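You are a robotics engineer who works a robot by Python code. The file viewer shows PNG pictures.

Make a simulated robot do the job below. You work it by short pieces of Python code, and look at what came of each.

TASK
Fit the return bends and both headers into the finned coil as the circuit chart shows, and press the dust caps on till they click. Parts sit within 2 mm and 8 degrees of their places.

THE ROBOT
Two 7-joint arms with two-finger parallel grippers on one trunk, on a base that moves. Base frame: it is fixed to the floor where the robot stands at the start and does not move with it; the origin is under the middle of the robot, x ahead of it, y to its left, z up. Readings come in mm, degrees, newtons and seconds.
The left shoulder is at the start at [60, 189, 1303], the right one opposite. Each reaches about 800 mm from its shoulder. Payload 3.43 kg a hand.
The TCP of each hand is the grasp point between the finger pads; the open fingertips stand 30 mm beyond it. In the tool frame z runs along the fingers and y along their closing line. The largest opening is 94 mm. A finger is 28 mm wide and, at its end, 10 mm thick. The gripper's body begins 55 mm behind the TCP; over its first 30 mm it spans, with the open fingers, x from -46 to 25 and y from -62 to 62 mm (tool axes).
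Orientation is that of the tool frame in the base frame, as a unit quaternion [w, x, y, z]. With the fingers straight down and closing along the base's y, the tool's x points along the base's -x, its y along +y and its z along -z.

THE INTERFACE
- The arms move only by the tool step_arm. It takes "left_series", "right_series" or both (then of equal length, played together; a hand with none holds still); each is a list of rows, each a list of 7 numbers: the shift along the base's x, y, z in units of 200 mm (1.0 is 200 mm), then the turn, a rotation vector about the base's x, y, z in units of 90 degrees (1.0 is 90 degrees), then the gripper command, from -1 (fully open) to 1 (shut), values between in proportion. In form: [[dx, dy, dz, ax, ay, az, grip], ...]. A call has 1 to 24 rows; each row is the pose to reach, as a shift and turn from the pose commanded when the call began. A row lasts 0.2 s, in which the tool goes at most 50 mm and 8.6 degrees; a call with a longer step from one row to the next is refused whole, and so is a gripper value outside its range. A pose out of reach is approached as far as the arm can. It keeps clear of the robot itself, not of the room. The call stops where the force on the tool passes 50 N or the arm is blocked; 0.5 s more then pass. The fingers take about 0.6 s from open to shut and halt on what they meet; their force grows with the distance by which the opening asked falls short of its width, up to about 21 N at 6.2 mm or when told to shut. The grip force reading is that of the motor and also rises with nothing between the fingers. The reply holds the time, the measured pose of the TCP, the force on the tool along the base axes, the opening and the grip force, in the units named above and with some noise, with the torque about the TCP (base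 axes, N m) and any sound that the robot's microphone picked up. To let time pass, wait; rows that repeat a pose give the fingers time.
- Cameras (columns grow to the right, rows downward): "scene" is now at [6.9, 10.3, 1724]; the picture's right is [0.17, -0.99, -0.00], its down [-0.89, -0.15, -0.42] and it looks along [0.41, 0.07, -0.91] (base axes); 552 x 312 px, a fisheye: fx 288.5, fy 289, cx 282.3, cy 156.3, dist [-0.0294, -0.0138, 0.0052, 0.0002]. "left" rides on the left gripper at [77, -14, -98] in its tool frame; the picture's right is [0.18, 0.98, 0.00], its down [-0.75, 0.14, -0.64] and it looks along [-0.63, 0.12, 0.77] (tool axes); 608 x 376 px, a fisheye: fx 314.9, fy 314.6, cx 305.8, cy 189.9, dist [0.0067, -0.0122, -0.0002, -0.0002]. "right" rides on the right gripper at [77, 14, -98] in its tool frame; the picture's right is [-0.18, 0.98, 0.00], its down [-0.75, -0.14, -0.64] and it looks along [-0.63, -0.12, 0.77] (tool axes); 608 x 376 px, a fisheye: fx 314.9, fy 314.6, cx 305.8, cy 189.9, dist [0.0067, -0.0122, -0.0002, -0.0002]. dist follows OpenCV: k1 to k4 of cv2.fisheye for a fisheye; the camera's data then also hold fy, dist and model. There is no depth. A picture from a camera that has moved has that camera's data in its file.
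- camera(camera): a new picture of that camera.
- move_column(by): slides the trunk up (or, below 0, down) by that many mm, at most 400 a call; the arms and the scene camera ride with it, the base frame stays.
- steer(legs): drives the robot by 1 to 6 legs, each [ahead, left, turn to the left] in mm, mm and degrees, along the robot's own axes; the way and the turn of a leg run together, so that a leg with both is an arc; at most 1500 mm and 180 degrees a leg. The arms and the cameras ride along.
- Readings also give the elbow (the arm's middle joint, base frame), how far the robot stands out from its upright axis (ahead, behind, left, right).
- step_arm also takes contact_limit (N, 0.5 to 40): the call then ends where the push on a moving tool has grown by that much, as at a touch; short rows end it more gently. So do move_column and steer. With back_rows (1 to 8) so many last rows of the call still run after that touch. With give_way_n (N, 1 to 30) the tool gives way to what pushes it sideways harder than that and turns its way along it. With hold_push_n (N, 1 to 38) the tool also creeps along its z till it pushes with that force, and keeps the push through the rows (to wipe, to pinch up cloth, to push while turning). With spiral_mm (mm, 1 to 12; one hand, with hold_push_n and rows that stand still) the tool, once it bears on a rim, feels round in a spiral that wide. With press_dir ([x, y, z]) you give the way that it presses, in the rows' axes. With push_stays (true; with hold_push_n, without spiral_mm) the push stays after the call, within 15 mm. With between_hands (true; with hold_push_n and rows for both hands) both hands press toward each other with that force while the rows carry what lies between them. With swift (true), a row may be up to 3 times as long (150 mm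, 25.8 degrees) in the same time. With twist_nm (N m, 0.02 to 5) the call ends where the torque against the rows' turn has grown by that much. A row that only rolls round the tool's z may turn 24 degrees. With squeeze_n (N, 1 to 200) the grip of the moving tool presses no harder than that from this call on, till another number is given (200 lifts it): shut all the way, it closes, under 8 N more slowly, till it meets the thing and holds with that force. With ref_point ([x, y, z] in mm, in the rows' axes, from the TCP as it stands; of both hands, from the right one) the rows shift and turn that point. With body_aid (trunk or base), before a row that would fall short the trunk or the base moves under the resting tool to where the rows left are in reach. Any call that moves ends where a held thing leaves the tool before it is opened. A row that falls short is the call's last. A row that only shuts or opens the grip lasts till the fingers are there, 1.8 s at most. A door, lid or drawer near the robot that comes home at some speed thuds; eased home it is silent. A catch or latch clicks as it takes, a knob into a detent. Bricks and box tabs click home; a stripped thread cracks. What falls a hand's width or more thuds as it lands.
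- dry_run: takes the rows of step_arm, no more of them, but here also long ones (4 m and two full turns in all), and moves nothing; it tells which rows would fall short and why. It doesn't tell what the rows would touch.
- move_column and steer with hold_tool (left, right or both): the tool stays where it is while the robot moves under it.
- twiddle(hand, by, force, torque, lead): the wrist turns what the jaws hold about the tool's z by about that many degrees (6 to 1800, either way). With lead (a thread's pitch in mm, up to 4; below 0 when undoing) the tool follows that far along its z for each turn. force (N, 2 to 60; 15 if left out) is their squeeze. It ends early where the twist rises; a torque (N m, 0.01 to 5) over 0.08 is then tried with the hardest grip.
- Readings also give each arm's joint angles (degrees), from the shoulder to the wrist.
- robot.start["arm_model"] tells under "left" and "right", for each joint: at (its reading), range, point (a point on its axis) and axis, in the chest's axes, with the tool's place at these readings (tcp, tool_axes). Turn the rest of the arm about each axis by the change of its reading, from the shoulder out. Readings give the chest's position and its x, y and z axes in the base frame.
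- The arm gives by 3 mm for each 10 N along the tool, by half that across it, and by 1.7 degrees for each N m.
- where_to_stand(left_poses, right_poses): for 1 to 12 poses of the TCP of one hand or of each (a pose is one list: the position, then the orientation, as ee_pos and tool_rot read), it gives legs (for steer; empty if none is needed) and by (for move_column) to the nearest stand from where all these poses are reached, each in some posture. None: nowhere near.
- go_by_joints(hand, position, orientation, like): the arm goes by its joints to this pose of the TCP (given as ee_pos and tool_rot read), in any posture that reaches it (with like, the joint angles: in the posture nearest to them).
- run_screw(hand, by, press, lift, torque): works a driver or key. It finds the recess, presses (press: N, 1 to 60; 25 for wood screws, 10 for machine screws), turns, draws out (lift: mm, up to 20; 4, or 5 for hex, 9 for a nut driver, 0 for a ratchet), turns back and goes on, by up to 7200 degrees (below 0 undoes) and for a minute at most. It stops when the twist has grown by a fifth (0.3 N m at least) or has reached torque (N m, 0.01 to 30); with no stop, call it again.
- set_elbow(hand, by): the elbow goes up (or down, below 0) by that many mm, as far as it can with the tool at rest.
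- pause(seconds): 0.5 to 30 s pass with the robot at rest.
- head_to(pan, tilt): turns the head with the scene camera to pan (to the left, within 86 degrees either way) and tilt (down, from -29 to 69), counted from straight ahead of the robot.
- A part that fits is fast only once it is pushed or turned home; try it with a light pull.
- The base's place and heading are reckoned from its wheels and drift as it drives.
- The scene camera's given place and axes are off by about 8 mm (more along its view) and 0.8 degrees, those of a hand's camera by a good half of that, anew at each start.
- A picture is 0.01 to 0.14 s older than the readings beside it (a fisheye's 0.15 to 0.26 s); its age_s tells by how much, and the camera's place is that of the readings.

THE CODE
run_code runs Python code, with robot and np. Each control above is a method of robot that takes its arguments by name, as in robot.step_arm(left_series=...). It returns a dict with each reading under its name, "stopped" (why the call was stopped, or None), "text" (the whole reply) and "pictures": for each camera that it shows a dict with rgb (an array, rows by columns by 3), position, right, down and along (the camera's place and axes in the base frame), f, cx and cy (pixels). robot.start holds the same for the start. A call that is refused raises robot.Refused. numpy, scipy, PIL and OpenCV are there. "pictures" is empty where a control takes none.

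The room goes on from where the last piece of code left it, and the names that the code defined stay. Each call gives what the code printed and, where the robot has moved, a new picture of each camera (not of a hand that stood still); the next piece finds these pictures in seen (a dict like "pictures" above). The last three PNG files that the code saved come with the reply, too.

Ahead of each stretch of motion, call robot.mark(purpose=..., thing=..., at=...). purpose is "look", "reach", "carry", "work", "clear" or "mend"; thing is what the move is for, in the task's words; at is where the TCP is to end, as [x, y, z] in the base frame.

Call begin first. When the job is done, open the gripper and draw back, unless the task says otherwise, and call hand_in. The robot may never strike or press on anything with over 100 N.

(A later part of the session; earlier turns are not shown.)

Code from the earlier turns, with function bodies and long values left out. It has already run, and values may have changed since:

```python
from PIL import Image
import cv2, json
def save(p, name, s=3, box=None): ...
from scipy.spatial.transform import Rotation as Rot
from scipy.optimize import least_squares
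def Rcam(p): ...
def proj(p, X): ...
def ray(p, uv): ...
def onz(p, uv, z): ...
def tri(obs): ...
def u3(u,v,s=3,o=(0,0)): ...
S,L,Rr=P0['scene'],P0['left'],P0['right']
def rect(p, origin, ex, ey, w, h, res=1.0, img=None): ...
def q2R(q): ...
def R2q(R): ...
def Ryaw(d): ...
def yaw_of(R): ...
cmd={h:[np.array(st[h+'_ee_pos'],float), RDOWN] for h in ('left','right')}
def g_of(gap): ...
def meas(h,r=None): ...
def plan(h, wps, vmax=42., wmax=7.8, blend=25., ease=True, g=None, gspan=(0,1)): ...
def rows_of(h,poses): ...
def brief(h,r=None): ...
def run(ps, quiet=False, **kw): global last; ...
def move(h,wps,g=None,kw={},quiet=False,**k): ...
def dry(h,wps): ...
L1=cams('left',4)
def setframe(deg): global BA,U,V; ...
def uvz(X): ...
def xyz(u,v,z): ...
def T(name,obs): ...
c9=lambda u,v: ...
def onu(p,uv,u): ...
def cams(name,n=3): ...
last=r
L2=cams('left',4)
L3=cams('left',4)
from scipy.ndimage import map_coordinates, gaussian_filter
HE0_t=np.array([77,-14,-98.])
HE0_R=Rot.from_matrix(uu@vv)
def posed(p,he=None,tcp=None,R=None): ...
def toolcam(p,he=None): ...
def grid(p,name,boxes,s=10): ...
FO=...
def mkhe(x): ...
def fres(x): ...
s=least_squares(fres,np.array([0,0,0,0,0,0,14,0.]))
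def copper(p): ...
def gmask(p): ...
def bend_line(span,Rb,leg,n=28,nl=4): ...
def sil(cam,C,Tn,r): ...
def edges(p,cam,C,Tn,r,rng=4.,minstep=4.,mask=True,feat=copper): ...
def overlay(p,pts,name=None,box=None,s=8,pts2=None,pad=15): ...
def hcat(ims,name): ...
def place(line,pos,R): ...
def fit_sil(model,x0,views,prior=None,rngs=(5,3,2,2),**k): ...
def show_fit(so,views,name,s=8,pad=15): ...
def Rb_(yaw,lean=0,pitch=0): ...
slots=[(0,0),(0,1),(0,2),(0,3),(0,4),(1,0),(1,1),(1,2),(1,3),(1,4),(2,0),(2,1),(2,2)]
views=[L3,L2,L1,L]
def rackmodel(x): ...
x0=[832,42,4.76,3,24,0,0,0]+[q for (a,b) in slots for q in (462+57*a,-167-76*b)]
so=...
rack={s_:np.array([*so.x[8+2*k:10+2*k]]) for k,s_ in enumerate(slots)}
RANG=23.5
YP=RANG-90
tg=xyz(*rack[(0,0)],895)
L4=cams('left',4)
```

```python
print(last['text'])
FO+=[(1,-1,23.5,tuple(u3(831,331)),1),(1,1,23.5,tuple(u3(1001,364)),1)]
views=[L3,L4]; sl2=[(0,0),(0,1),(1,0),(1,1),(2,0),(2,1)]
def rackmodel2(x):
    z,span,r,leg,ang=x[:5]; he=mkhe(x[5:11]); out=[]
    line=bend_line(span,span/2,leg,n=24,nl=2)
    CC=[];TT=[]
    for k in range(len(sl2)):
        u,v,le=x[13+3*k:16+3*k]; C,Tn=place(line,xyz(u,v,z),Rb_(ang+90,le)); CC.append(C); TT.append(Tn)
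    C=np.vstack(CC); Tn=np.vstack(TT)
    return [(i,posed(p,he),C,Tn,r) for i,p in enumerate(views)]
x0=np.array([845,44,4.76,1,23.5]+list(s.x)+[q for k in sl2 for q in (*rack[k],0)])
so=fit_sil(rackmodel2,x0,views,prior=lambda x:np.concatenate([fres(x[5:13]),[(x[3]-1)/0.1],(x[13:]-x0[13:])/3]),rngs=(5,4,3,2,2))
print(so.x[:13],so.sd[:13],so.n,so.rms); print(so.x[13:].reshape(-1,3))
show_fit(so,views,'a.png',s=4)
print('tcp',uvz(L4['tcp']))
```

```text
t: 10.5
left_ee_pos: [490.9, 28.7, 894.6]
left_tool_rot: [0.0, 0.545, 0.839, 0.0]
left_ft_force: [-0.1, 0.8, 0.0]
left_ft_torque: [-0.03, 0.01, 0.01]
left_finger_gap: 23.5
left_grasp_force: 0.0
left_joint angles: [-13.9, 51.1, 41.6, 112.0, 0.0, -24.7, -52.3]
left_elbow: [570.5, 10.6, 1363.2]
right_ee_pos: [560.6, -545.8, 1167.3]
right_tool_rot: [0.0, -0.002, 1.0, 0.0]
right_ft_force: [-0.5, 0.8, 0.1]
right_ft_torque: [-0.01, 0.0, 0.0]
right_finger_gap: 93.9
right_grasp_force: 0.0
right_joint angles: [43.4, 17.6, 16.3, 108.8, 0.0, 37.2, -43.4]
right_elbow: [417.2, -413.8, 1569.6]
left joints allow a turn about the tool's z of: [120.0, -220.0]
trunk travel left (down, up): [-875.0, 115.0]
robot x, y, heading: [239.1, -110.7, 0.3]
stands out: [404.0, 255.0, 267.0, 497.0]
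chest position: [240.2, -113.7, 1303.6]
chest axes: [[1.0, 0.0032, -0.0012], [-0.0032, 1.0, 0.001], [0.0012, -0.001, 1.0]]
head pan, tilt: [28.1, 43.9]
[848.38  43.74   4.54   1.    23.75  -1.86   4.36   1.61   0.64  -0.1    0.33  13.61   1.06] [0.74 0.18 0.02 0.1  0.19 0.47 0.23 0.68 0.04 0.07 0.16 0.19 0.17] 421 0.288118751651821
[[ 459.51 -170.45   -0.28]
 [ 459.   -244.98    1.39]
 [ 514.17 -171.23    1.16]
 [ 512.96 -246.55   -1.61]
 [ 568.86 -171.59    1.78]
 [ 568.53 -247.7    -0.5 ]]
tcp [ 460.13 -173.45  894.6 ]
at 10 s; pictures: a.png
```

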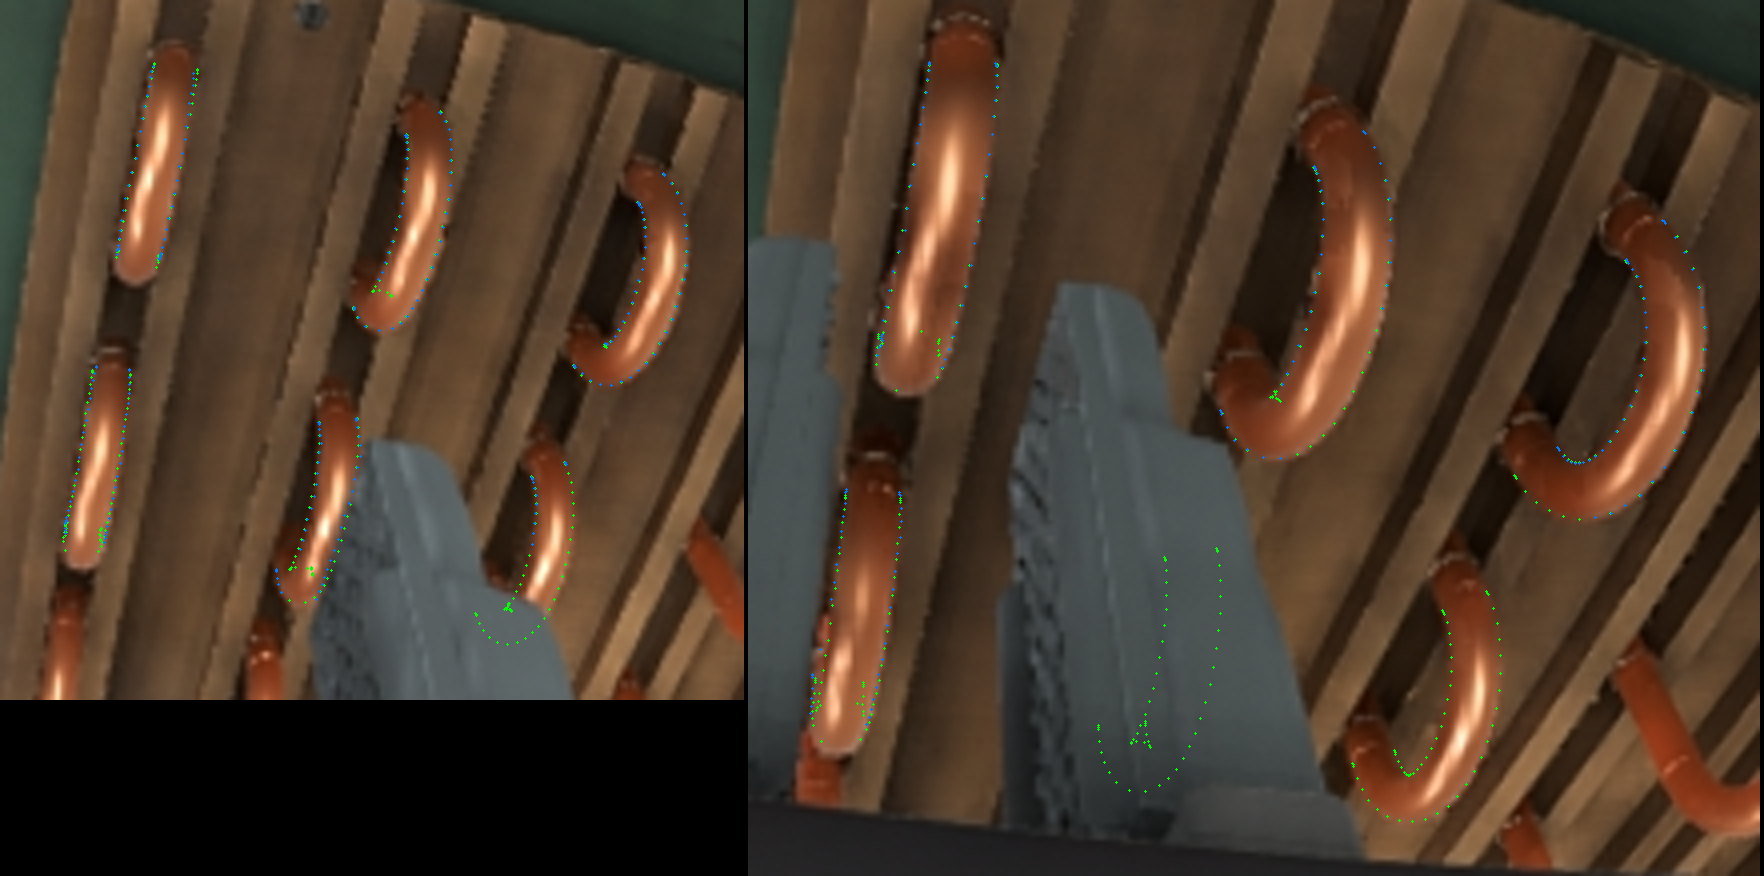

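```python
HE=mkhe(so.x[5:11]); hex_=so.x[5:13].copy()
for k,q in zip(sl2,so.x[13:].reshape(-1,3)): rack[k]=q[:2].copy()
ZA=848.; 
def off(h='left'):
    p,R=meas(h); return cmd[h][0]-p, cmd[h][1]*R.inv()
def tocmd(p,R,h='left'):
    o,dR=off(h); return (np.asarray(p,float)+o, dR*R)
def shut(h='left',g=1.0,**kw):
    return run({h:[(cmd[h][0].copy(),cmd[h][1],g)]},**kw)
tg=xyz(*rack[(0,0)],ZA+18)
r=move('left',[tocmd(tg,Ryaw(23.7-90))],vmax=25)
print(uvz(meas('left')[0]),uvz(tg))
L5=cams('left',3)
r=shut()
L6=cams('left',4)
hcat([overlay(p,np.array([[0,0]]),box=(230,30,400,220),s=5) for p in (L5,L6)],'a.png')
```

```text
left t 11.3 pos [489.5  34.2 866. ] ypr [-66.01   0.    -0.  ] F [0.2, 0.6, -0.3] T [0.02, 0.04, 0.0] gap 23.5 gf 0.0 stop None
[ 461.09 -167.85  866.  ] [ 459.51 -170.45  866.  ]
left t 12.1 pos [489.2  33.9 866.1] ypr [-66.01   0.    -0.  ] F [-0.6, -0.2, 1.9] T [-0.01, -0.02, 0.02] gap 8.9 gf 20.9 stop None
at 12 s; pictures: scene, left, a.png
```

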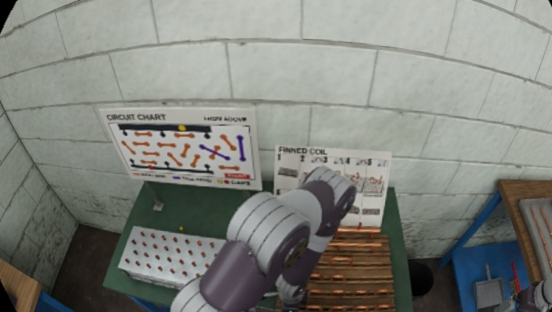

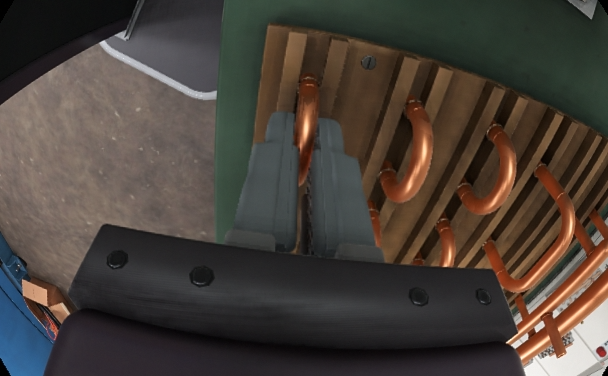

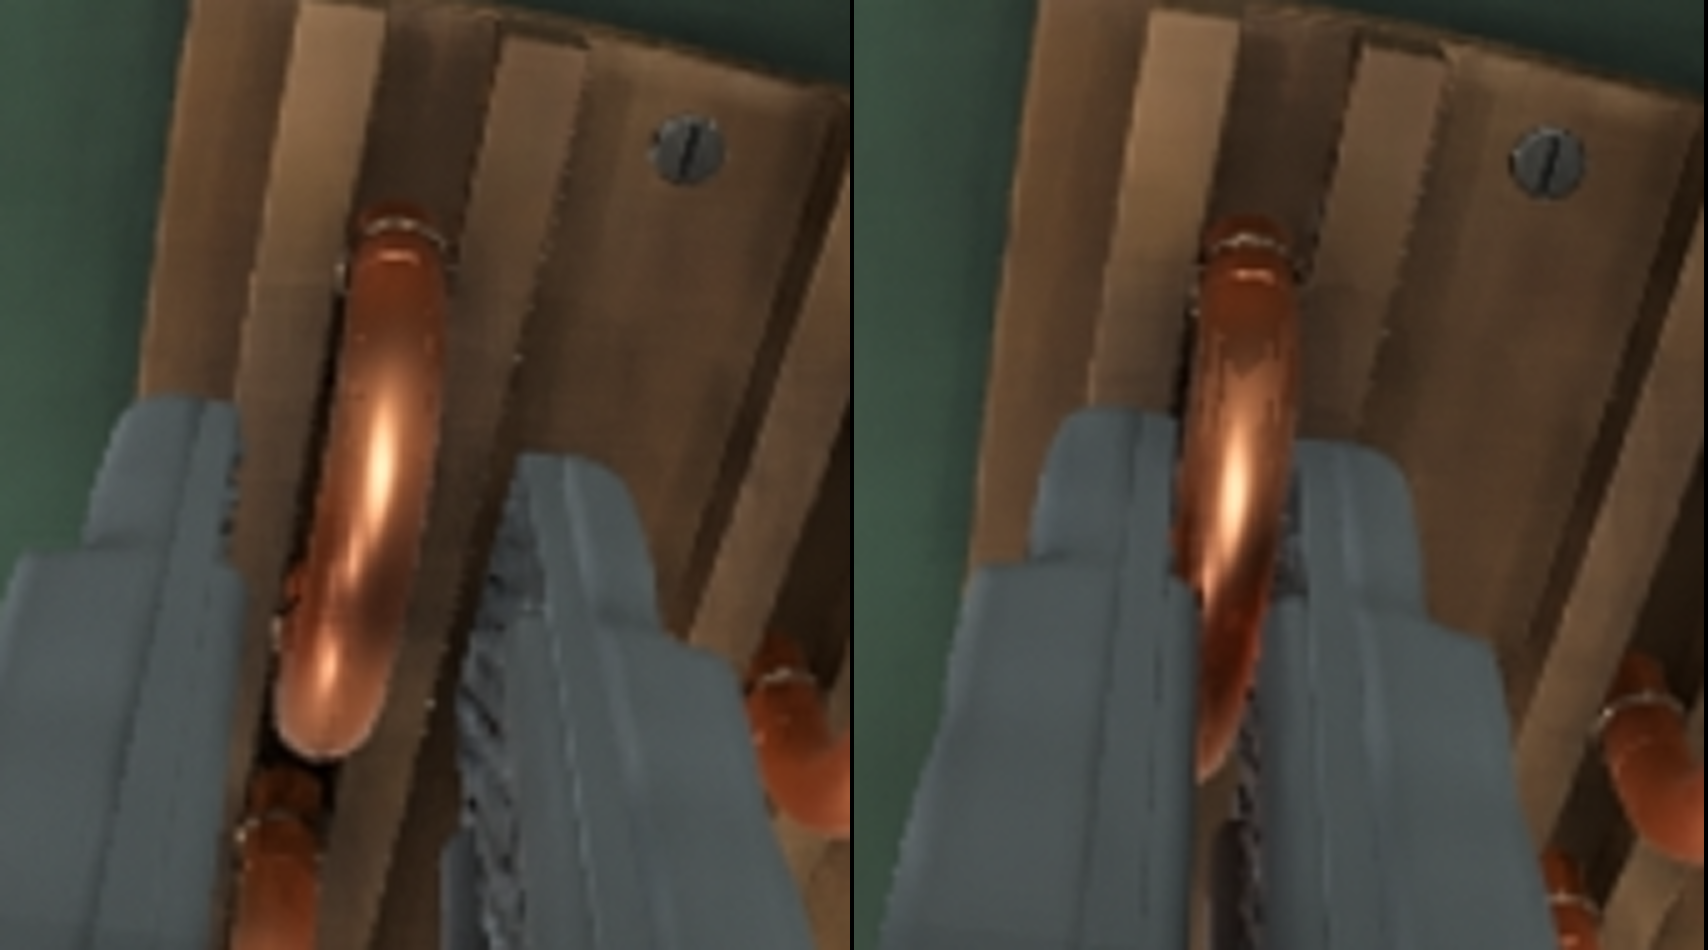

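```python
def oldstand(p,sh=(-1.3,2.1,-0.53),he=None):
    Rz=Rot.from_euler('z',sh[2],degrees=True); c0=np.array([240,-110,0.])
    return posed(p,he,Rz.apply(p['tcp']-c0)+c0+[sh[0],sh[1],0],Rz*p['R'])
PITCH=44.
def sock(rc,c):
    """c: u,v of socket r0c8 ; z ; angle ; pitch"""
    r_,k=rc; a=np.radians(c[3]); Uc=np.array([np.cos(a),np.sin(a),0]); Vc=np.array([-np.sin(a),np.cos(a),0]); P=c[4]
    return xyz(c[0],c[1],c[2])-Uc*r_*P*np.sqrt(3)/2+Vc*P*((8-k)+0.5*(r_%2))
obs={(0,8):(885,412),(0,7):(1017,387),(0,6):(1149,360),(0,5):(1277,339),(0,4):(1397,320),(0,3):(1503,305),(0,2):(1599,294),(0,1):(1681,285),(0,0):(1755,279),
     (1,8):(924,295),(1,7):(1066,266),(1,6):(1205,242),(1,5):(1336,221),(1,4):(1455,208),(1,3):(1561,199),(1,2):(1653,193),(1,1):(1732,190),(1,0):(1800,190),
     (2,8):(820,197),(2,7):(968,161),(2,6):(1118,134),(2,5):(1263,113),(2,4):(1395,100),(2,3):(1511,93),(2,2):(1613,92),(2,1):(1701,94),(2,0):(1775,98),(3,8):(860,56),(3,7):(1017,21)}
cam=oldstand(L)
f=least_squares(lambda c:np.concatenate([proj(cam,sock(k,[*c,PITCH]))[0]-u3(*v) for k,v in obs.items()]),[610,15,935,24])
print(f.x,np.sqrt(np.mean(f.fun**2)))
COIL=np.array([*f.x,PITCH])
for k in ((0,0),(3,0),(0,8),(3,8),(2,1),(2,2)): print(k,uvz(sock(k,COIL)))
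grid(None,'a.png',[(L,(260,40,420,150))],s=10)
```

```text
[614.71   5.93 928.37  23.54] 0.5387452156086119
(0, 0) [617.56 357.92 928.37]
(3, 0) [503.42 380.84 928.37]
(0, 8) [614.71   5.93 928.37]
(3, 8) [500.58  28.85 928.37]
(2, 1) [540.99 314.53 928.37]
(2, 2) [540.64 270.53 928.37]
at 12 s; pictures: a.png
```

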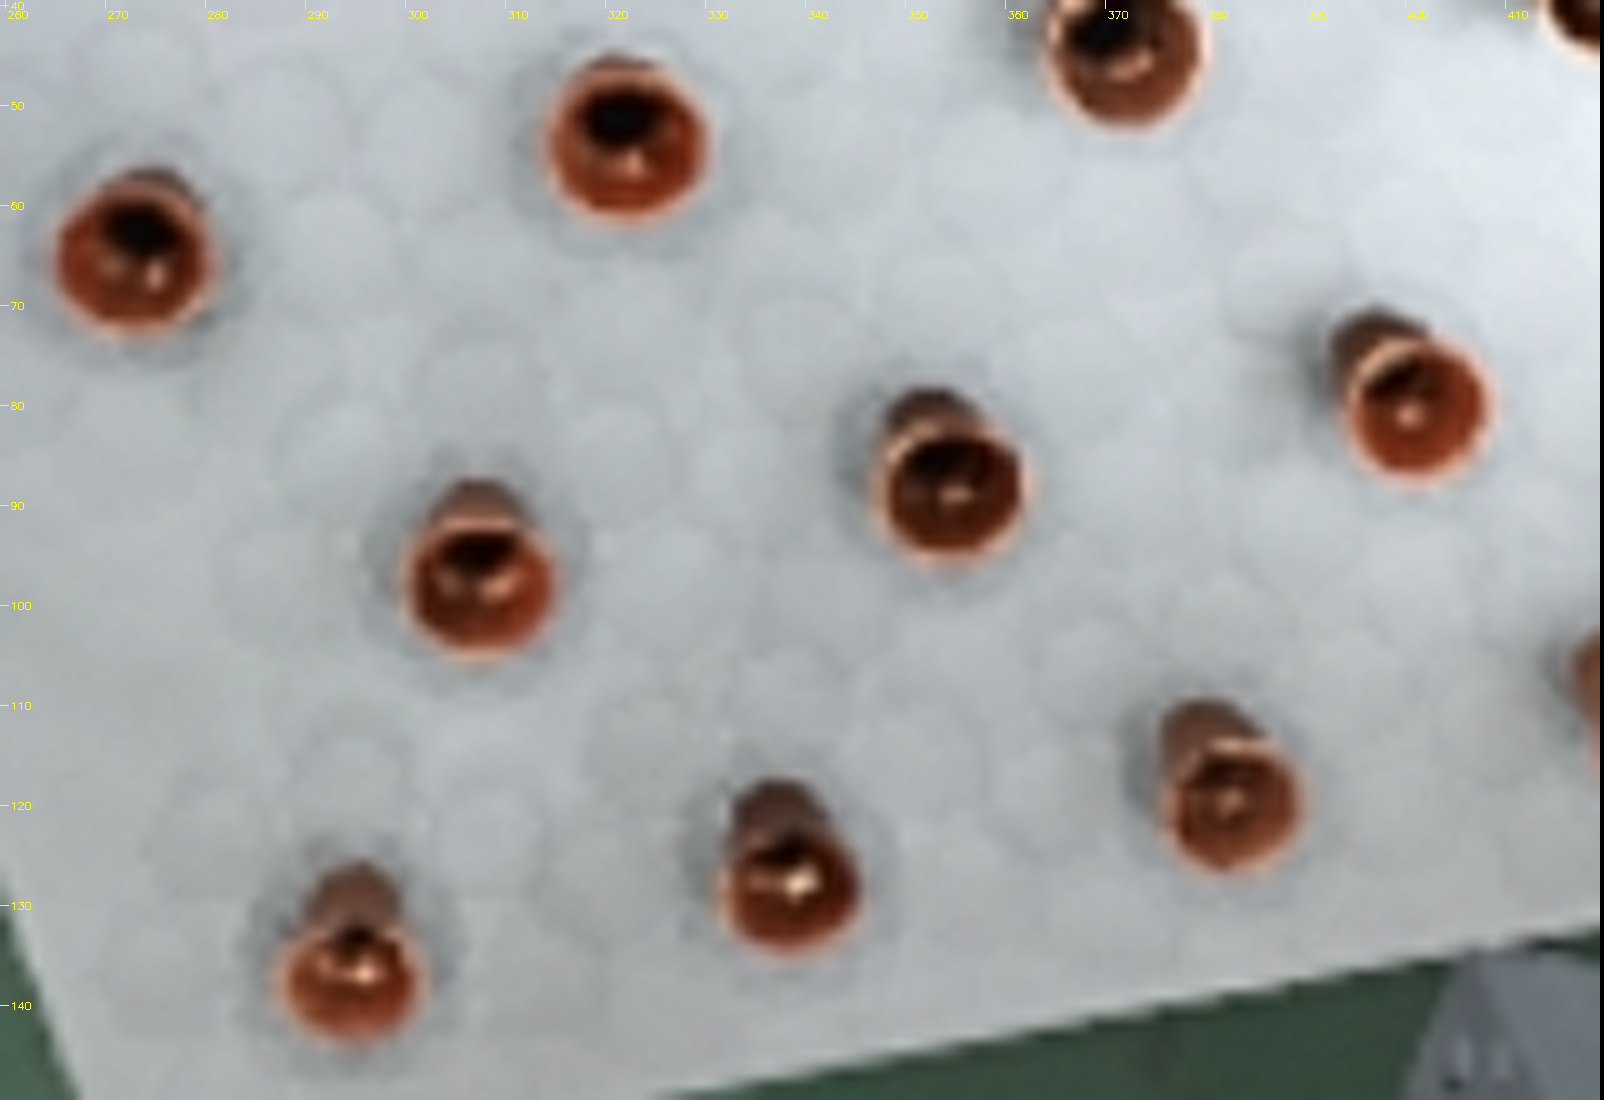

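```python
def mid(a,b): return (sock(a,COIL)+sock(b,COIL))/2
c=uvz(mid((2,1),(2,2)))
robot.mark(purpose='carry',thing='short return bend 1',at=xyz(c[0],c[1]+2,972).tolist())
p0=uvz(cmd['left'][0])
r=move('left',[(xyz(p0[0],p0[1],915),None),(xyz(490,-100,1030),None),(xyz(c[0],c[1]-60,1045),Ryaw(COIL[3]-90)),(xyz(c[0],c[1]+2,1035),None)],blend=40)
print(cmd['left'][0]-meas('left')[0])
L7=cams('left',4); save(L7,'left.png',3)
```

```text
left t 16.2 pos [ 374.8  489.8 1036.4] ypr [-66.01   0.16  -0.03] F [0.5, 0.8, -0.1] T [0.0, -0.02, 0.01] gap 8.9 gf 20.9 stop None
[-0.54 -0.76 -1.4 ]
at 16 s; pictures: scene, left, left.png
```

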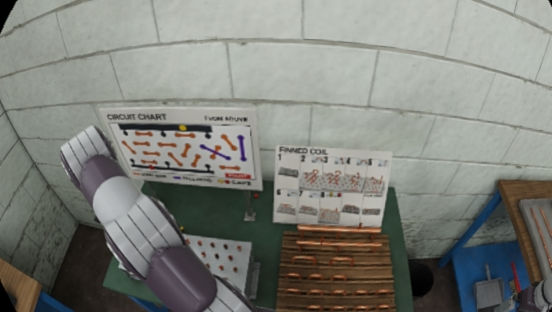

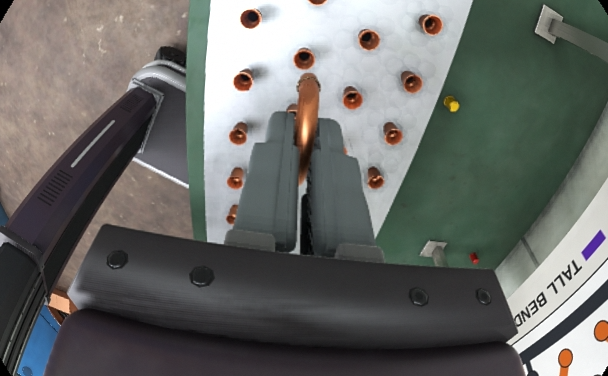

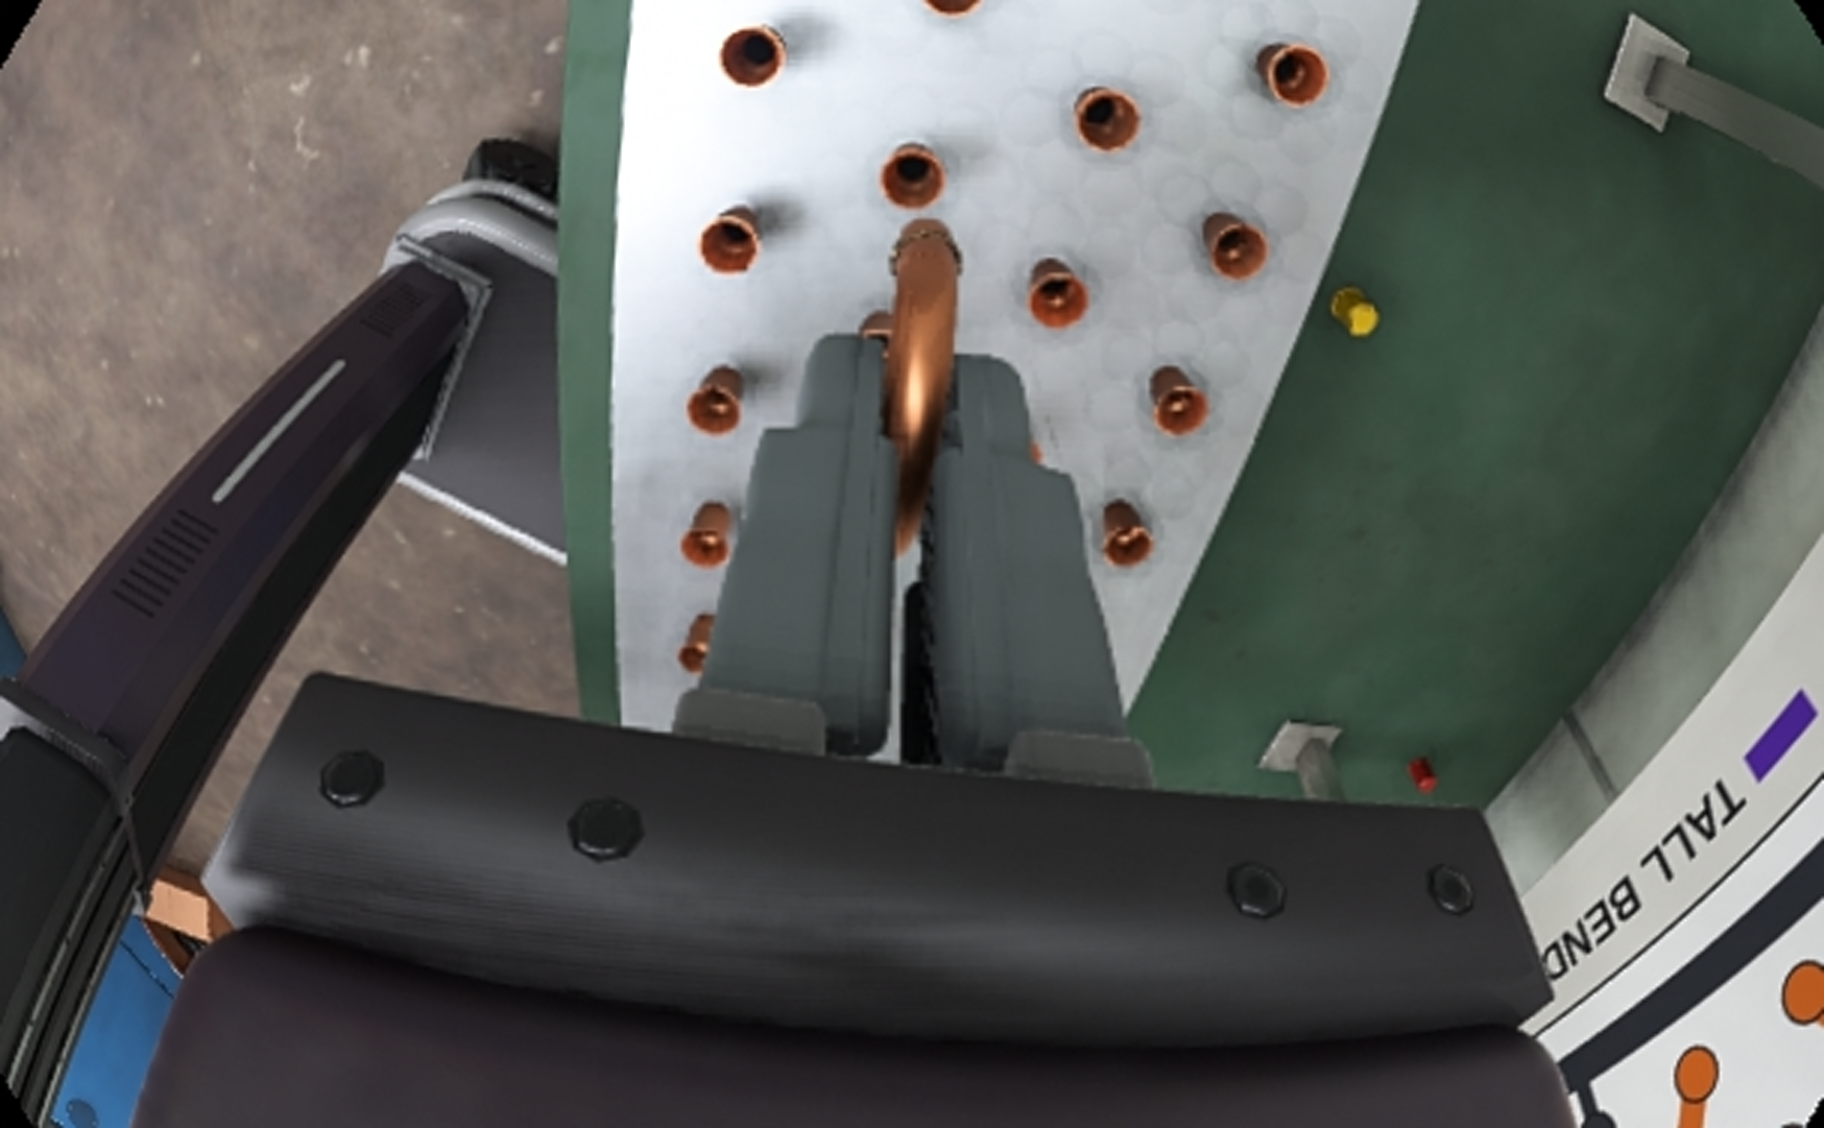

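```python
def blue(p):
    if 'blu' not in p:
        a=p['rgb'].astype(float); p['blu']=gaussian_filter(-(0.6*a[...,2]+0.4*a[...,1]),0.4)
    return p['blu']
ALL=[(r_,k) for r_ in range(4) for k in range(9)]
def rim_pts(cam,Cs,rr,half=110,n=15):
    Cs=np.atleast_2d(Cs); d=Cs-cam['position']; a0=np.arctan2(d[:,1],d[:,0])
    a=a0[:,None]+np.radians(np.linspace(-half,half,n))[None]
    dirs=np.stack([np.cos(a),np.sin(a),0*a],-1).reshape(-1,3); C=np.repeat(Cs,n,0)
    tn=np.stack([-dirs[:,1],dirs[:,0],0*dirs[:,0]],1)
    uv=proj(cam,C+rr*dirs); t=proj(cam,C+rr*dirs+0.1*tn)-uv; t/=np.linalg.norm(t,axis=1,keepdims=True)
    nr=np.stack([t[:,1],-t[:,0]],1); nr*=np.sign(((uv-proj(cam,C))*nr).sum(1))[:,None]
    return uv,nr
def find_edges(p,uv,nr,rng,feat=blue,minstep=25,extra=None):
    H,W=p['rgb'].shape[:2]; ok=(uv[:,0]>3)&(uv[:,0]<W-4)&(uv[:,1]>3)&(uv[:,1]<H-4)
    gm=gmask(p) if extra is None else gmask(p)|extra
    for o in (-2,0,3):
        q=np.clip(np.round(uv+o*nr).astype(int),0,[W-1,H-1]); ok&=~gm[q[:,1],q[:,0]]
    ts=np.arange(-rng-1,rng+1.01,0.25); Q=uv[:,None]+nr[:,None]*ts[None,:,None]
    pr=map_coordinates(feat(p),[Q[...,1],Q[...,0]],order=1,mode='nearest')
    gr=pr[:,:-8]-pr[:,8:]; tt=ts[4:-4]
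    k=np.argmax(gr*np.exp(-0.5*(tt/(rng*1.2))**2),1); best=gr[np.arange(len(k)),k]
    w=np.clip(gr-0.6*best[:,None],0,None)*(np.abs(tt[None]-tt[k][:,None])<=1.5)
    t=(w*tt).sum(1)/np.maximum(w.sum(1),1e-6)
    ok&=(best>minstep)&(k>0)&(k<len(tt)-1)
    return uv+nr*t[:,None],ok
def soft(x,c=0.5): return np.sign(x)*np.sqrt(2*c*c*(np.sqrt(1+x**2/c**2)-1))
def tube_mask(p,cam,C,r,m=None):
    m=np.zeros(p['rgb'].shape[:2],np.uint8) if m is None else m
    uv=proj(cam,C); d=np.linalg.norm(C-cam['position'],axis=1)
    for i in range(len(C)-1):
        if np.abs(uv[i:i+2]).max()<2000: cv2.line(m,tuple(np.round(uv[i]).astype(int).tolist()),tuple(np.round(uv[i+1]).astype(int).tolist()),1,int(2*r*315/d[i]+3))
    return m
RIM=7.0
def fit_lattice(p,c0,keys=ALL,free=(0,1,2,3),extra=None,rngs=(8,5,3,2),he=None,cam=None,maxd=330):
    cam=cam or posed(p,he); x=np.array([*c0,RIM],float); free=list(free)
    keys=[k for k in keys if np.linalg.norm(sock(k,x)-cam['position'])<maxd]
    for rng in rngs:
        f=lambda x:rim_pts(cam,np.array([sock(k,x) for k in keys]),x[5])
        uv,nr=f(x); e,ok=find_edges(p,uv,nr,rng,extra=extra)
        def res(y):
            xx=x.copy(); xx[free]=y; return soft(((f(xx)[0]-e)*nr).sum(1)[ok])
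        so=least_squares(res,x[free]); x[free]=so.x
    so.c=x; so.e=e; so.ok=ok; so.nr=nr; so.uv=f(x)[0]; so.keys=keys; so.rms=np.sqrt(np.mean(so.fun**2))
    return so
def held_mask(p,span=44,Rb=22,leg=14,zap=18,x=0,r=7):
    C,_=bend_line(span,Rb,leg); C=C*[1,1,-1]+[x,0,zap]
    return tube_mask(p,toolcam(p),C,r)>0
so=fit_lattice(L7,COIL,free=(0,1,2,3,5),extra=held_mask(L7)); print(so.c,so.rms,so.ok.sum())
overlay(L7,so.uv,'a.png',box=(220,0,460,230),s=6,pts2=so.e[so.ok])
grid(None,'b.png',[(L7,(285,60,335,130)),(L6,(285,60,335,130))],s=16)
for nm,q in (('yellow top',[(posed(L7),u3(1361,318)),(oldstand(L),u3(1450,390))]),('red top',[(posed(L7),u3(1427,780)),(Rr,u3(436,535,10,(560,150)))])): T(nm,q)
```

```text
[613.81   4.28 932.2   23.86  44.     6.35] 0.3254476994458149 163
yellow top [722.44 266.08 814.63] [array([1.2, 0.7]), array([-0.1, -1.1])]
red top [917.94  -2.79 806.04] [array([-1.1, -1.5]), array([0.3, 1.2])]
at 16 s; pictures: a.png, b.png
```

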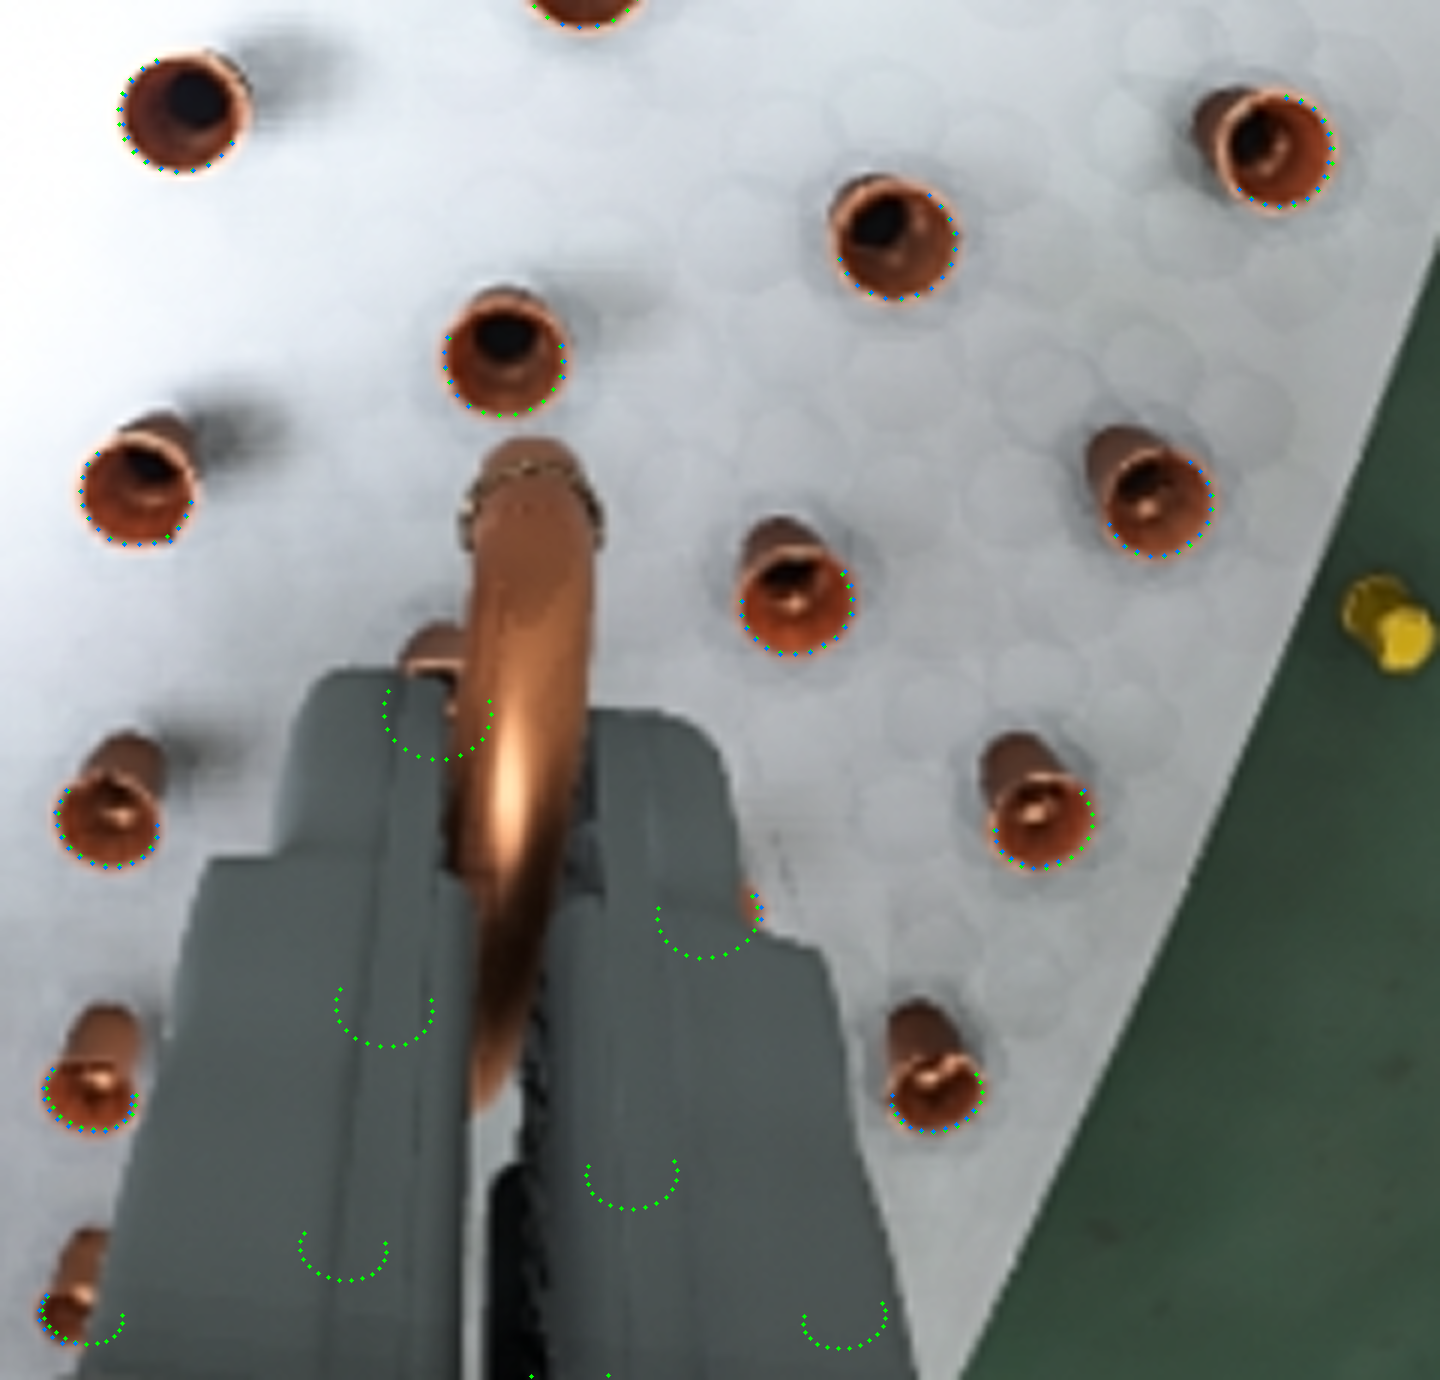

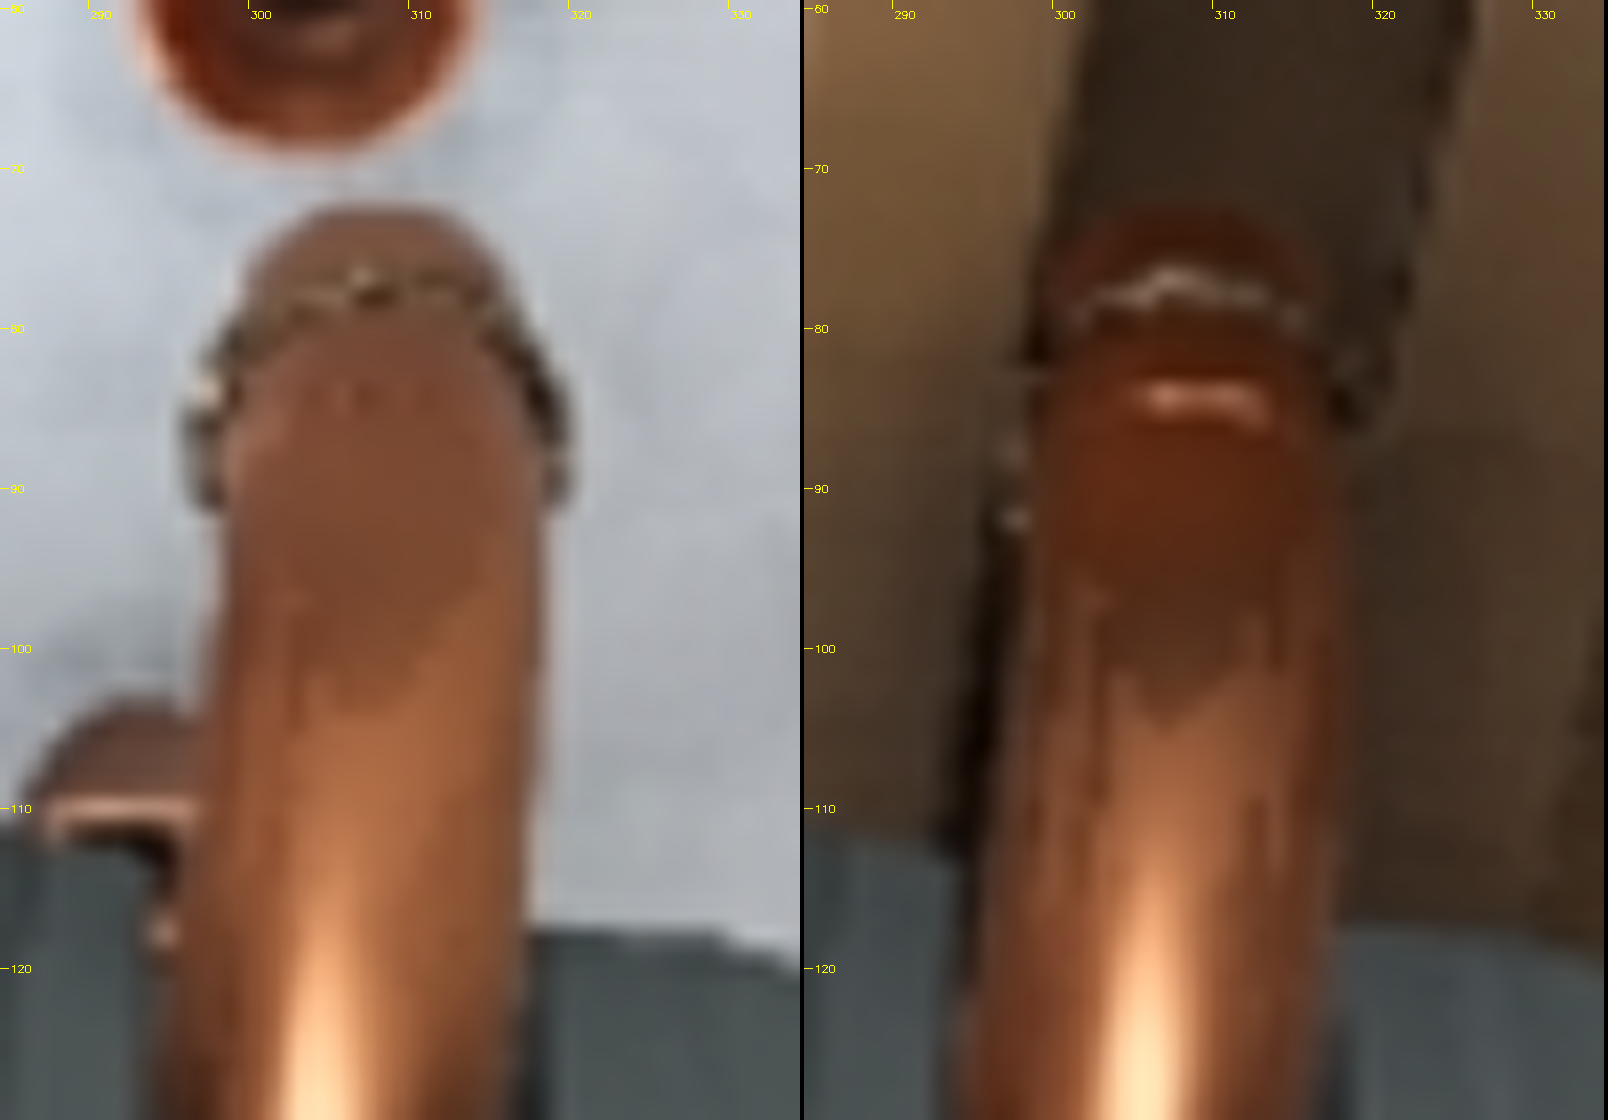

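```python
COIL=so.c[:5].copy(); RIM=so.c[5]
views=[L3,L4,L5,L6]; sl2=[(1,0),(1,1),(2,0),(2,1),(0,0)]
def rackmodel3(x):
    z,span,r,leg,ang=x[:5]; he=mkhe(x[5:11]); out=[]
    line=bend_line(span,span/2,leg,n=24,nl=2)
    for i,p in enumerate(views):
        cam=posed(p,he,p['tcp']+x[28+3*i:31+3*i])
        for k in range(len(sl2)):
            if k==4 and i==3: continue
            u,v,le=x[13+3*k:16+3*k]; C,Tn=place(line,xyz(u,v,z),Rb_(ang+90,le)); out.append((i,cam,C,Tn,r))
    return out
x0=np.array([848,44,4.6,1,23.7]+list(hex_)+[q for k in sl2 for q in (*rack[k],0)]+[0]*12)
so3=fit_sil(rackmodel3,x0,views,prior=lambda x:np.concatenate([fres(x[5:13]),[(x[3]-1)/0.1],(x[13:28]-x0[13:28])/3,x[28:]/0.5]),rngs=(4,3,2,2))
print(so3.x[:13],so3.sd[:13],so3.n,so3.rms); print(so3.x[13:28].reshape(-1,3)); print(so3.x[28:].reshape(-1,3))
he=mkhe(so3.x[5:11]); cs=[posed(p,he,p['tcp']+so3.x[28+3*i:31+3*i]) for i,p in enumerate(views)]
T('screw',[(cs[0],u3(1016,52)),(cs[1],u3(1084,129)),(cs[2],u3(688,151,5,(230,30))),(cs[3],u3(1547-854,163,5,(230,30)))])
z=so3.x[0]; ims=[]
for k in (0,2):
    u,v,le=so3.x[13+3*k:16+3*k]; P=[]
    for dz in (22,27,32,37):
        for sx in (-22,22):
            a=np.linspace(0,2*np.pi,24); P.append(Rb_(so3.x[4]+90,le).apply(np.stack([sx+4.76*np.cos(a),4.76*np.sin(a),-dz+0*a],1))+xyz(u,v,z))
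    ims.append(overlay(L6,proj(cs[3],np.vstack(P[2:4])),pts2=proj(cs[3],np.vstack(P[6:8])),s=9,pad=14))
hcat(ims,'a.png')
c=toolcam(L7,he)
for nm,uv in (('ring',(308.2,87)),('end edge',(308,72.2))):
    d=ray(c,uv)[0]; print(nm,[ (c['position']+d*(zz-c['position'][2])/d[2]).round(2).tolist() for zz in (45,50,55)])
print(uvz(L6['tcp']+so3.x[37:40]))
```

```text
[846.26  44.46   4.58   1.01  24.16  -2.98   3.     0.99   0.12   0.43   0.21  13.6    1.1 ] [0.99 0.23 0.03 0.1  0.2  0.65 0.49 0.73 0.17 0.2  0.16 0.19 0.17] 515 0.2563001525718932
[[ 515.81 -170.4     0.52]
 [ 514.76 -245.73   -1.12]
 [ 571.37 -170.7     1.35]
 [ 570.79 -247.12   -0.56]
 [ 460.51 -169.21   -0.65]]
[[-0.04  0.12  0.12]
 [ 0.22  1.39 -1.1 ]
 [-0.14 -1.13  2.36]
 [-0.23 -0.58 -1.39]]
screw [ 488.33 -132.16  806.48] [array([0., 0.]), array([-0.5,  0. ]), array([-0. , -0.2]), array([0.5, 0.1])]
ring [[21.52, -0.3, 45.0], [19.67, 0.07, 50.0], [17.82, 0.45, 55.0]]
end edge [[28.87, -1.78, 45.0], [27.28, -1.45, 50.0], [25.69, -1.13, 55.0]]
[ 460.25 -168.45  864.71]
at 16 s; pictures: a.png
```

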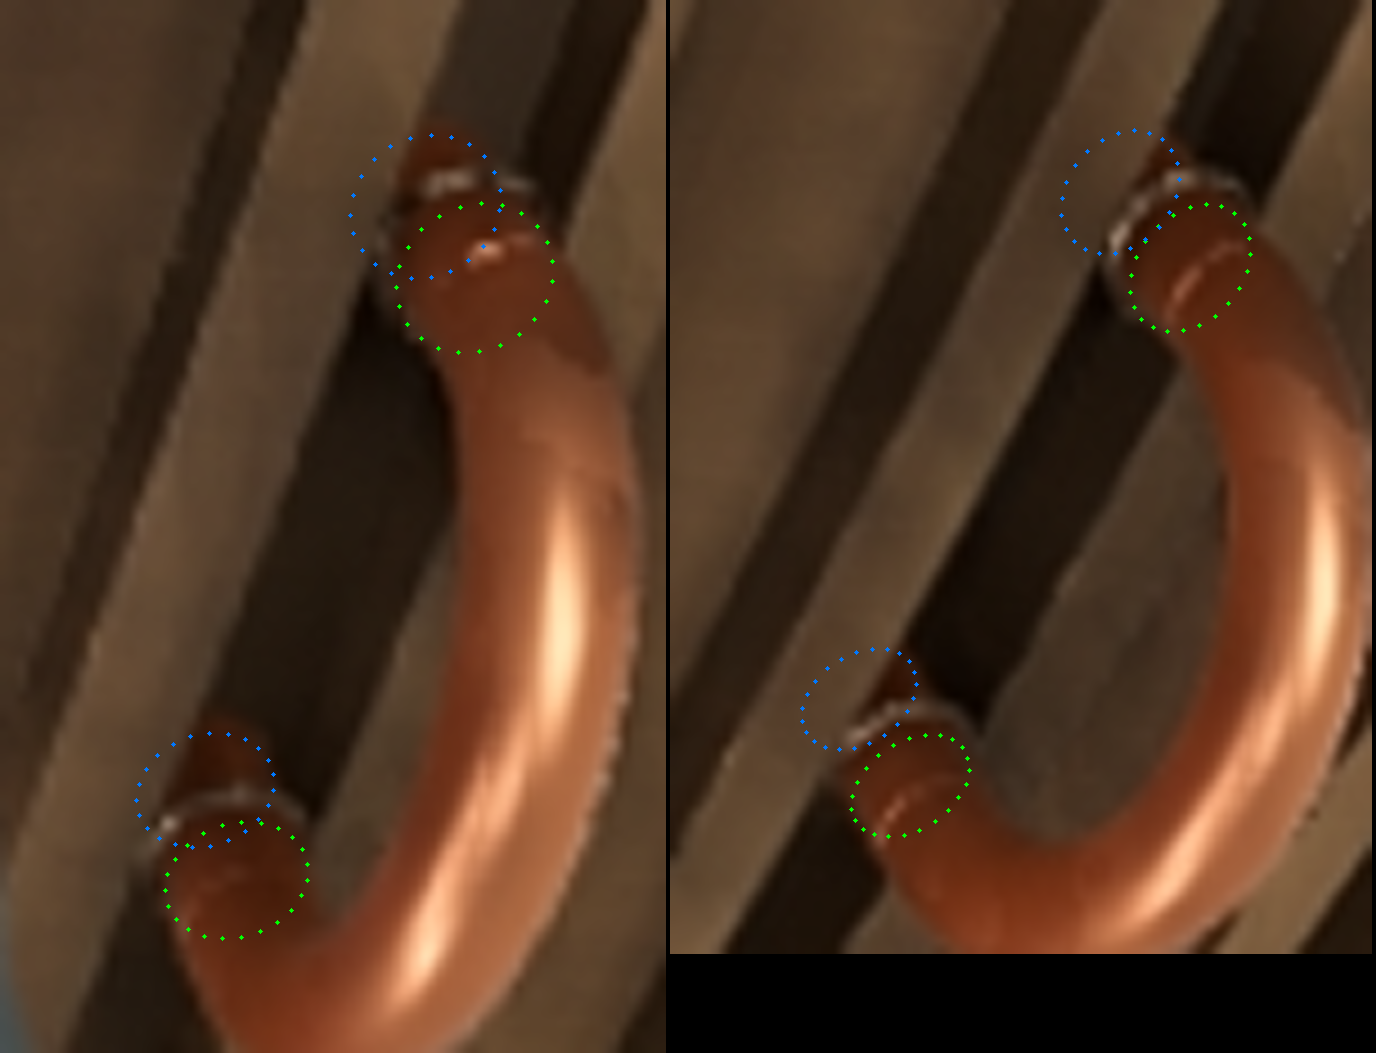

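```python
import time
r=robot.pause(seconds=0.5); last=r; brief('left'); print(cmd['left'][0]-meas('left')[0])
L8=cams('left',4)
for p in (L7,L8):
    s_=fit_lattice(p,COIL,free=(0,1,2,3),extra=held_mask(p)); print(s_.c,s_.rms,p['tcp'],posed(p,{'t':HE0_t,'R':HE0_R})['position']-p['position'])
```

```text
left t 16.7 pos [ 374.8  489.6 1036.4] ypr [-66.01   0.16  -0.03] F [-0.3, -0.3, -0.4] T [0.01, -0.01, 0.02] gap 8.9 gf 21.1 stop None
[-0.54 -0.56 -1.4 ]
[613.81   4.28 932.2   23.86  44.     6.35] 0.3255132490473402 [ 374.8  489.8 1036.4] [ 1.78 -0.48 -1.12]
[613.99   4.84 932.2   23.89  44.     6.35] 0.29973151129253744 [ 374.8  489.6 1036.4] [ 1.88 -0.58 -1.02]
at 17 s; pictures: scene
```

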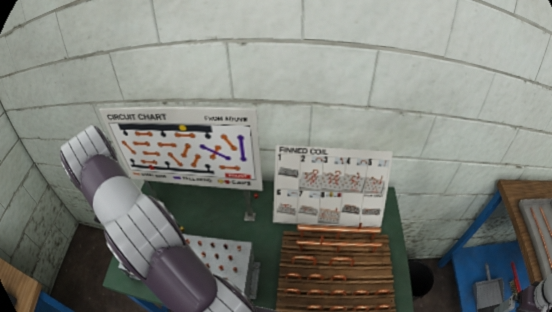

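```python
hex_=so3.x[5:13].copy(); HE=mkhe(hex_); ZA=846.; LEGZ=39.; TR=4.76
for k,q in zip(sl2,so3.x[13:28].reshape(-1,3)): rack[k]=q[:2].copy()
def fit_held(p,zend,x0=22.,half=75,rngs=(6,3,2),r=TR):
    """near leg's end circle in the tool frame"""
    c=toolcam(p); x=np.array([x0,0.])
    a=np.radians(np.linspace(-half,half,21))+np.arctan2(c['position'][1],c['position'][0]-x0)
    def f(x):
        C=np.array([x[0],x[1],zend]); uv=proj(c,C+r*np.stack([np.cos(a),np.sin(a),0*a],1)); nr=uv-proj(c,C); return uv,nr/np.linalg.norm(nr,axis=1,keepdims=True)
    for rng in rngs:
        uv,nr=f(x); e,ok=find_edges(p,uv,nr,rng,minstep=20)
        so=least_squares(lambda y:soft(((f(y)[0]-e)*nr).sum(1)[ok]),x); x=so.x
    so.uv=f(x)[0]; so.e=e; so.ok=ok; so.rms=np.sqrt(np.mean(so.fun**2)); return so
zend=18.5+LEGZ
h=fit_held(L8,zend,20.5); print(h.x,h.rms,h.ok.sum())
s_=fit_lattice(L8,COIL,extra=held_mask(L8)); COIL=s_.c[:5].copy(); print(COIL)
def target(a,b,leg,zend,span,dz,c=None,yaw_hint=None):
    """TCP pose that puts the near leg over socket a and the far leg over b, ends dz above the mouths"""
    c=COIL if c is None else c
    A,B=sock(a,c),sock(b,c); d=(A-B)/np.linalg.norm(A-B); yaw=np.degrees(np.arctan2(-d[1],-d[0]))
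    R=Ryaw(yaw); return (A+B)/2+[0,0,dz]-R.apply([leg[0]-span/2,leg[1],zend]),R
tp,tR=target((2,1),(2,2),h.x,zend,44,4); print(uvz(tp),yaw_of(tR))
def settle(poses,n=1): return poses+[poses[-1]]*n
r=run({'left':settle(plan('left',[(tp,tR)],vmax=25))})
print(tp-meas('left')[0])
L9=cams('left',4)
s_=fit_lattice(L9,COIL,extra=held_mask(L9),rngs=(5,3,2)); print(s_.c,s_.rms)
a=overlay(L9,s_.uv,box=(220,0,470,200),s=5,pts2=s_.e[s_.ok]); b=overlay(L8,h.uv,pts2=h.e[h.ok],s=12); hcat([a,b],'a.png')
tp2,_=target((2,1),(2,2),h.x,zend,44,4,s_.c); print('error in tool',L9['R'].inv().apply(tp2-L9['tcp']))
```

```text
[20.15 -0.04] 0.1775138279006769 21
[614.55   5.56 931.94  23.85  44.  ]
[539.11 293.6  993.44] [-66.15   0.    -0.  ]
left t 17.8 pos [372.8 488.1 993. ] ypr [-65.5    0.22  -0.13] F [0.9, 0.8, -0.1] T [0.0, 0.03, 0.04] gap 8.9 gf 21.5 stop None
[ 0.29 -0.6   0.44]
[612.77   5.94 932.99  23.8   44.     6.35] 0.31676961862467884
error in tool [-0.2  -1.49 -1.49]
at 18 s; pictures: scene, left, a.png
```

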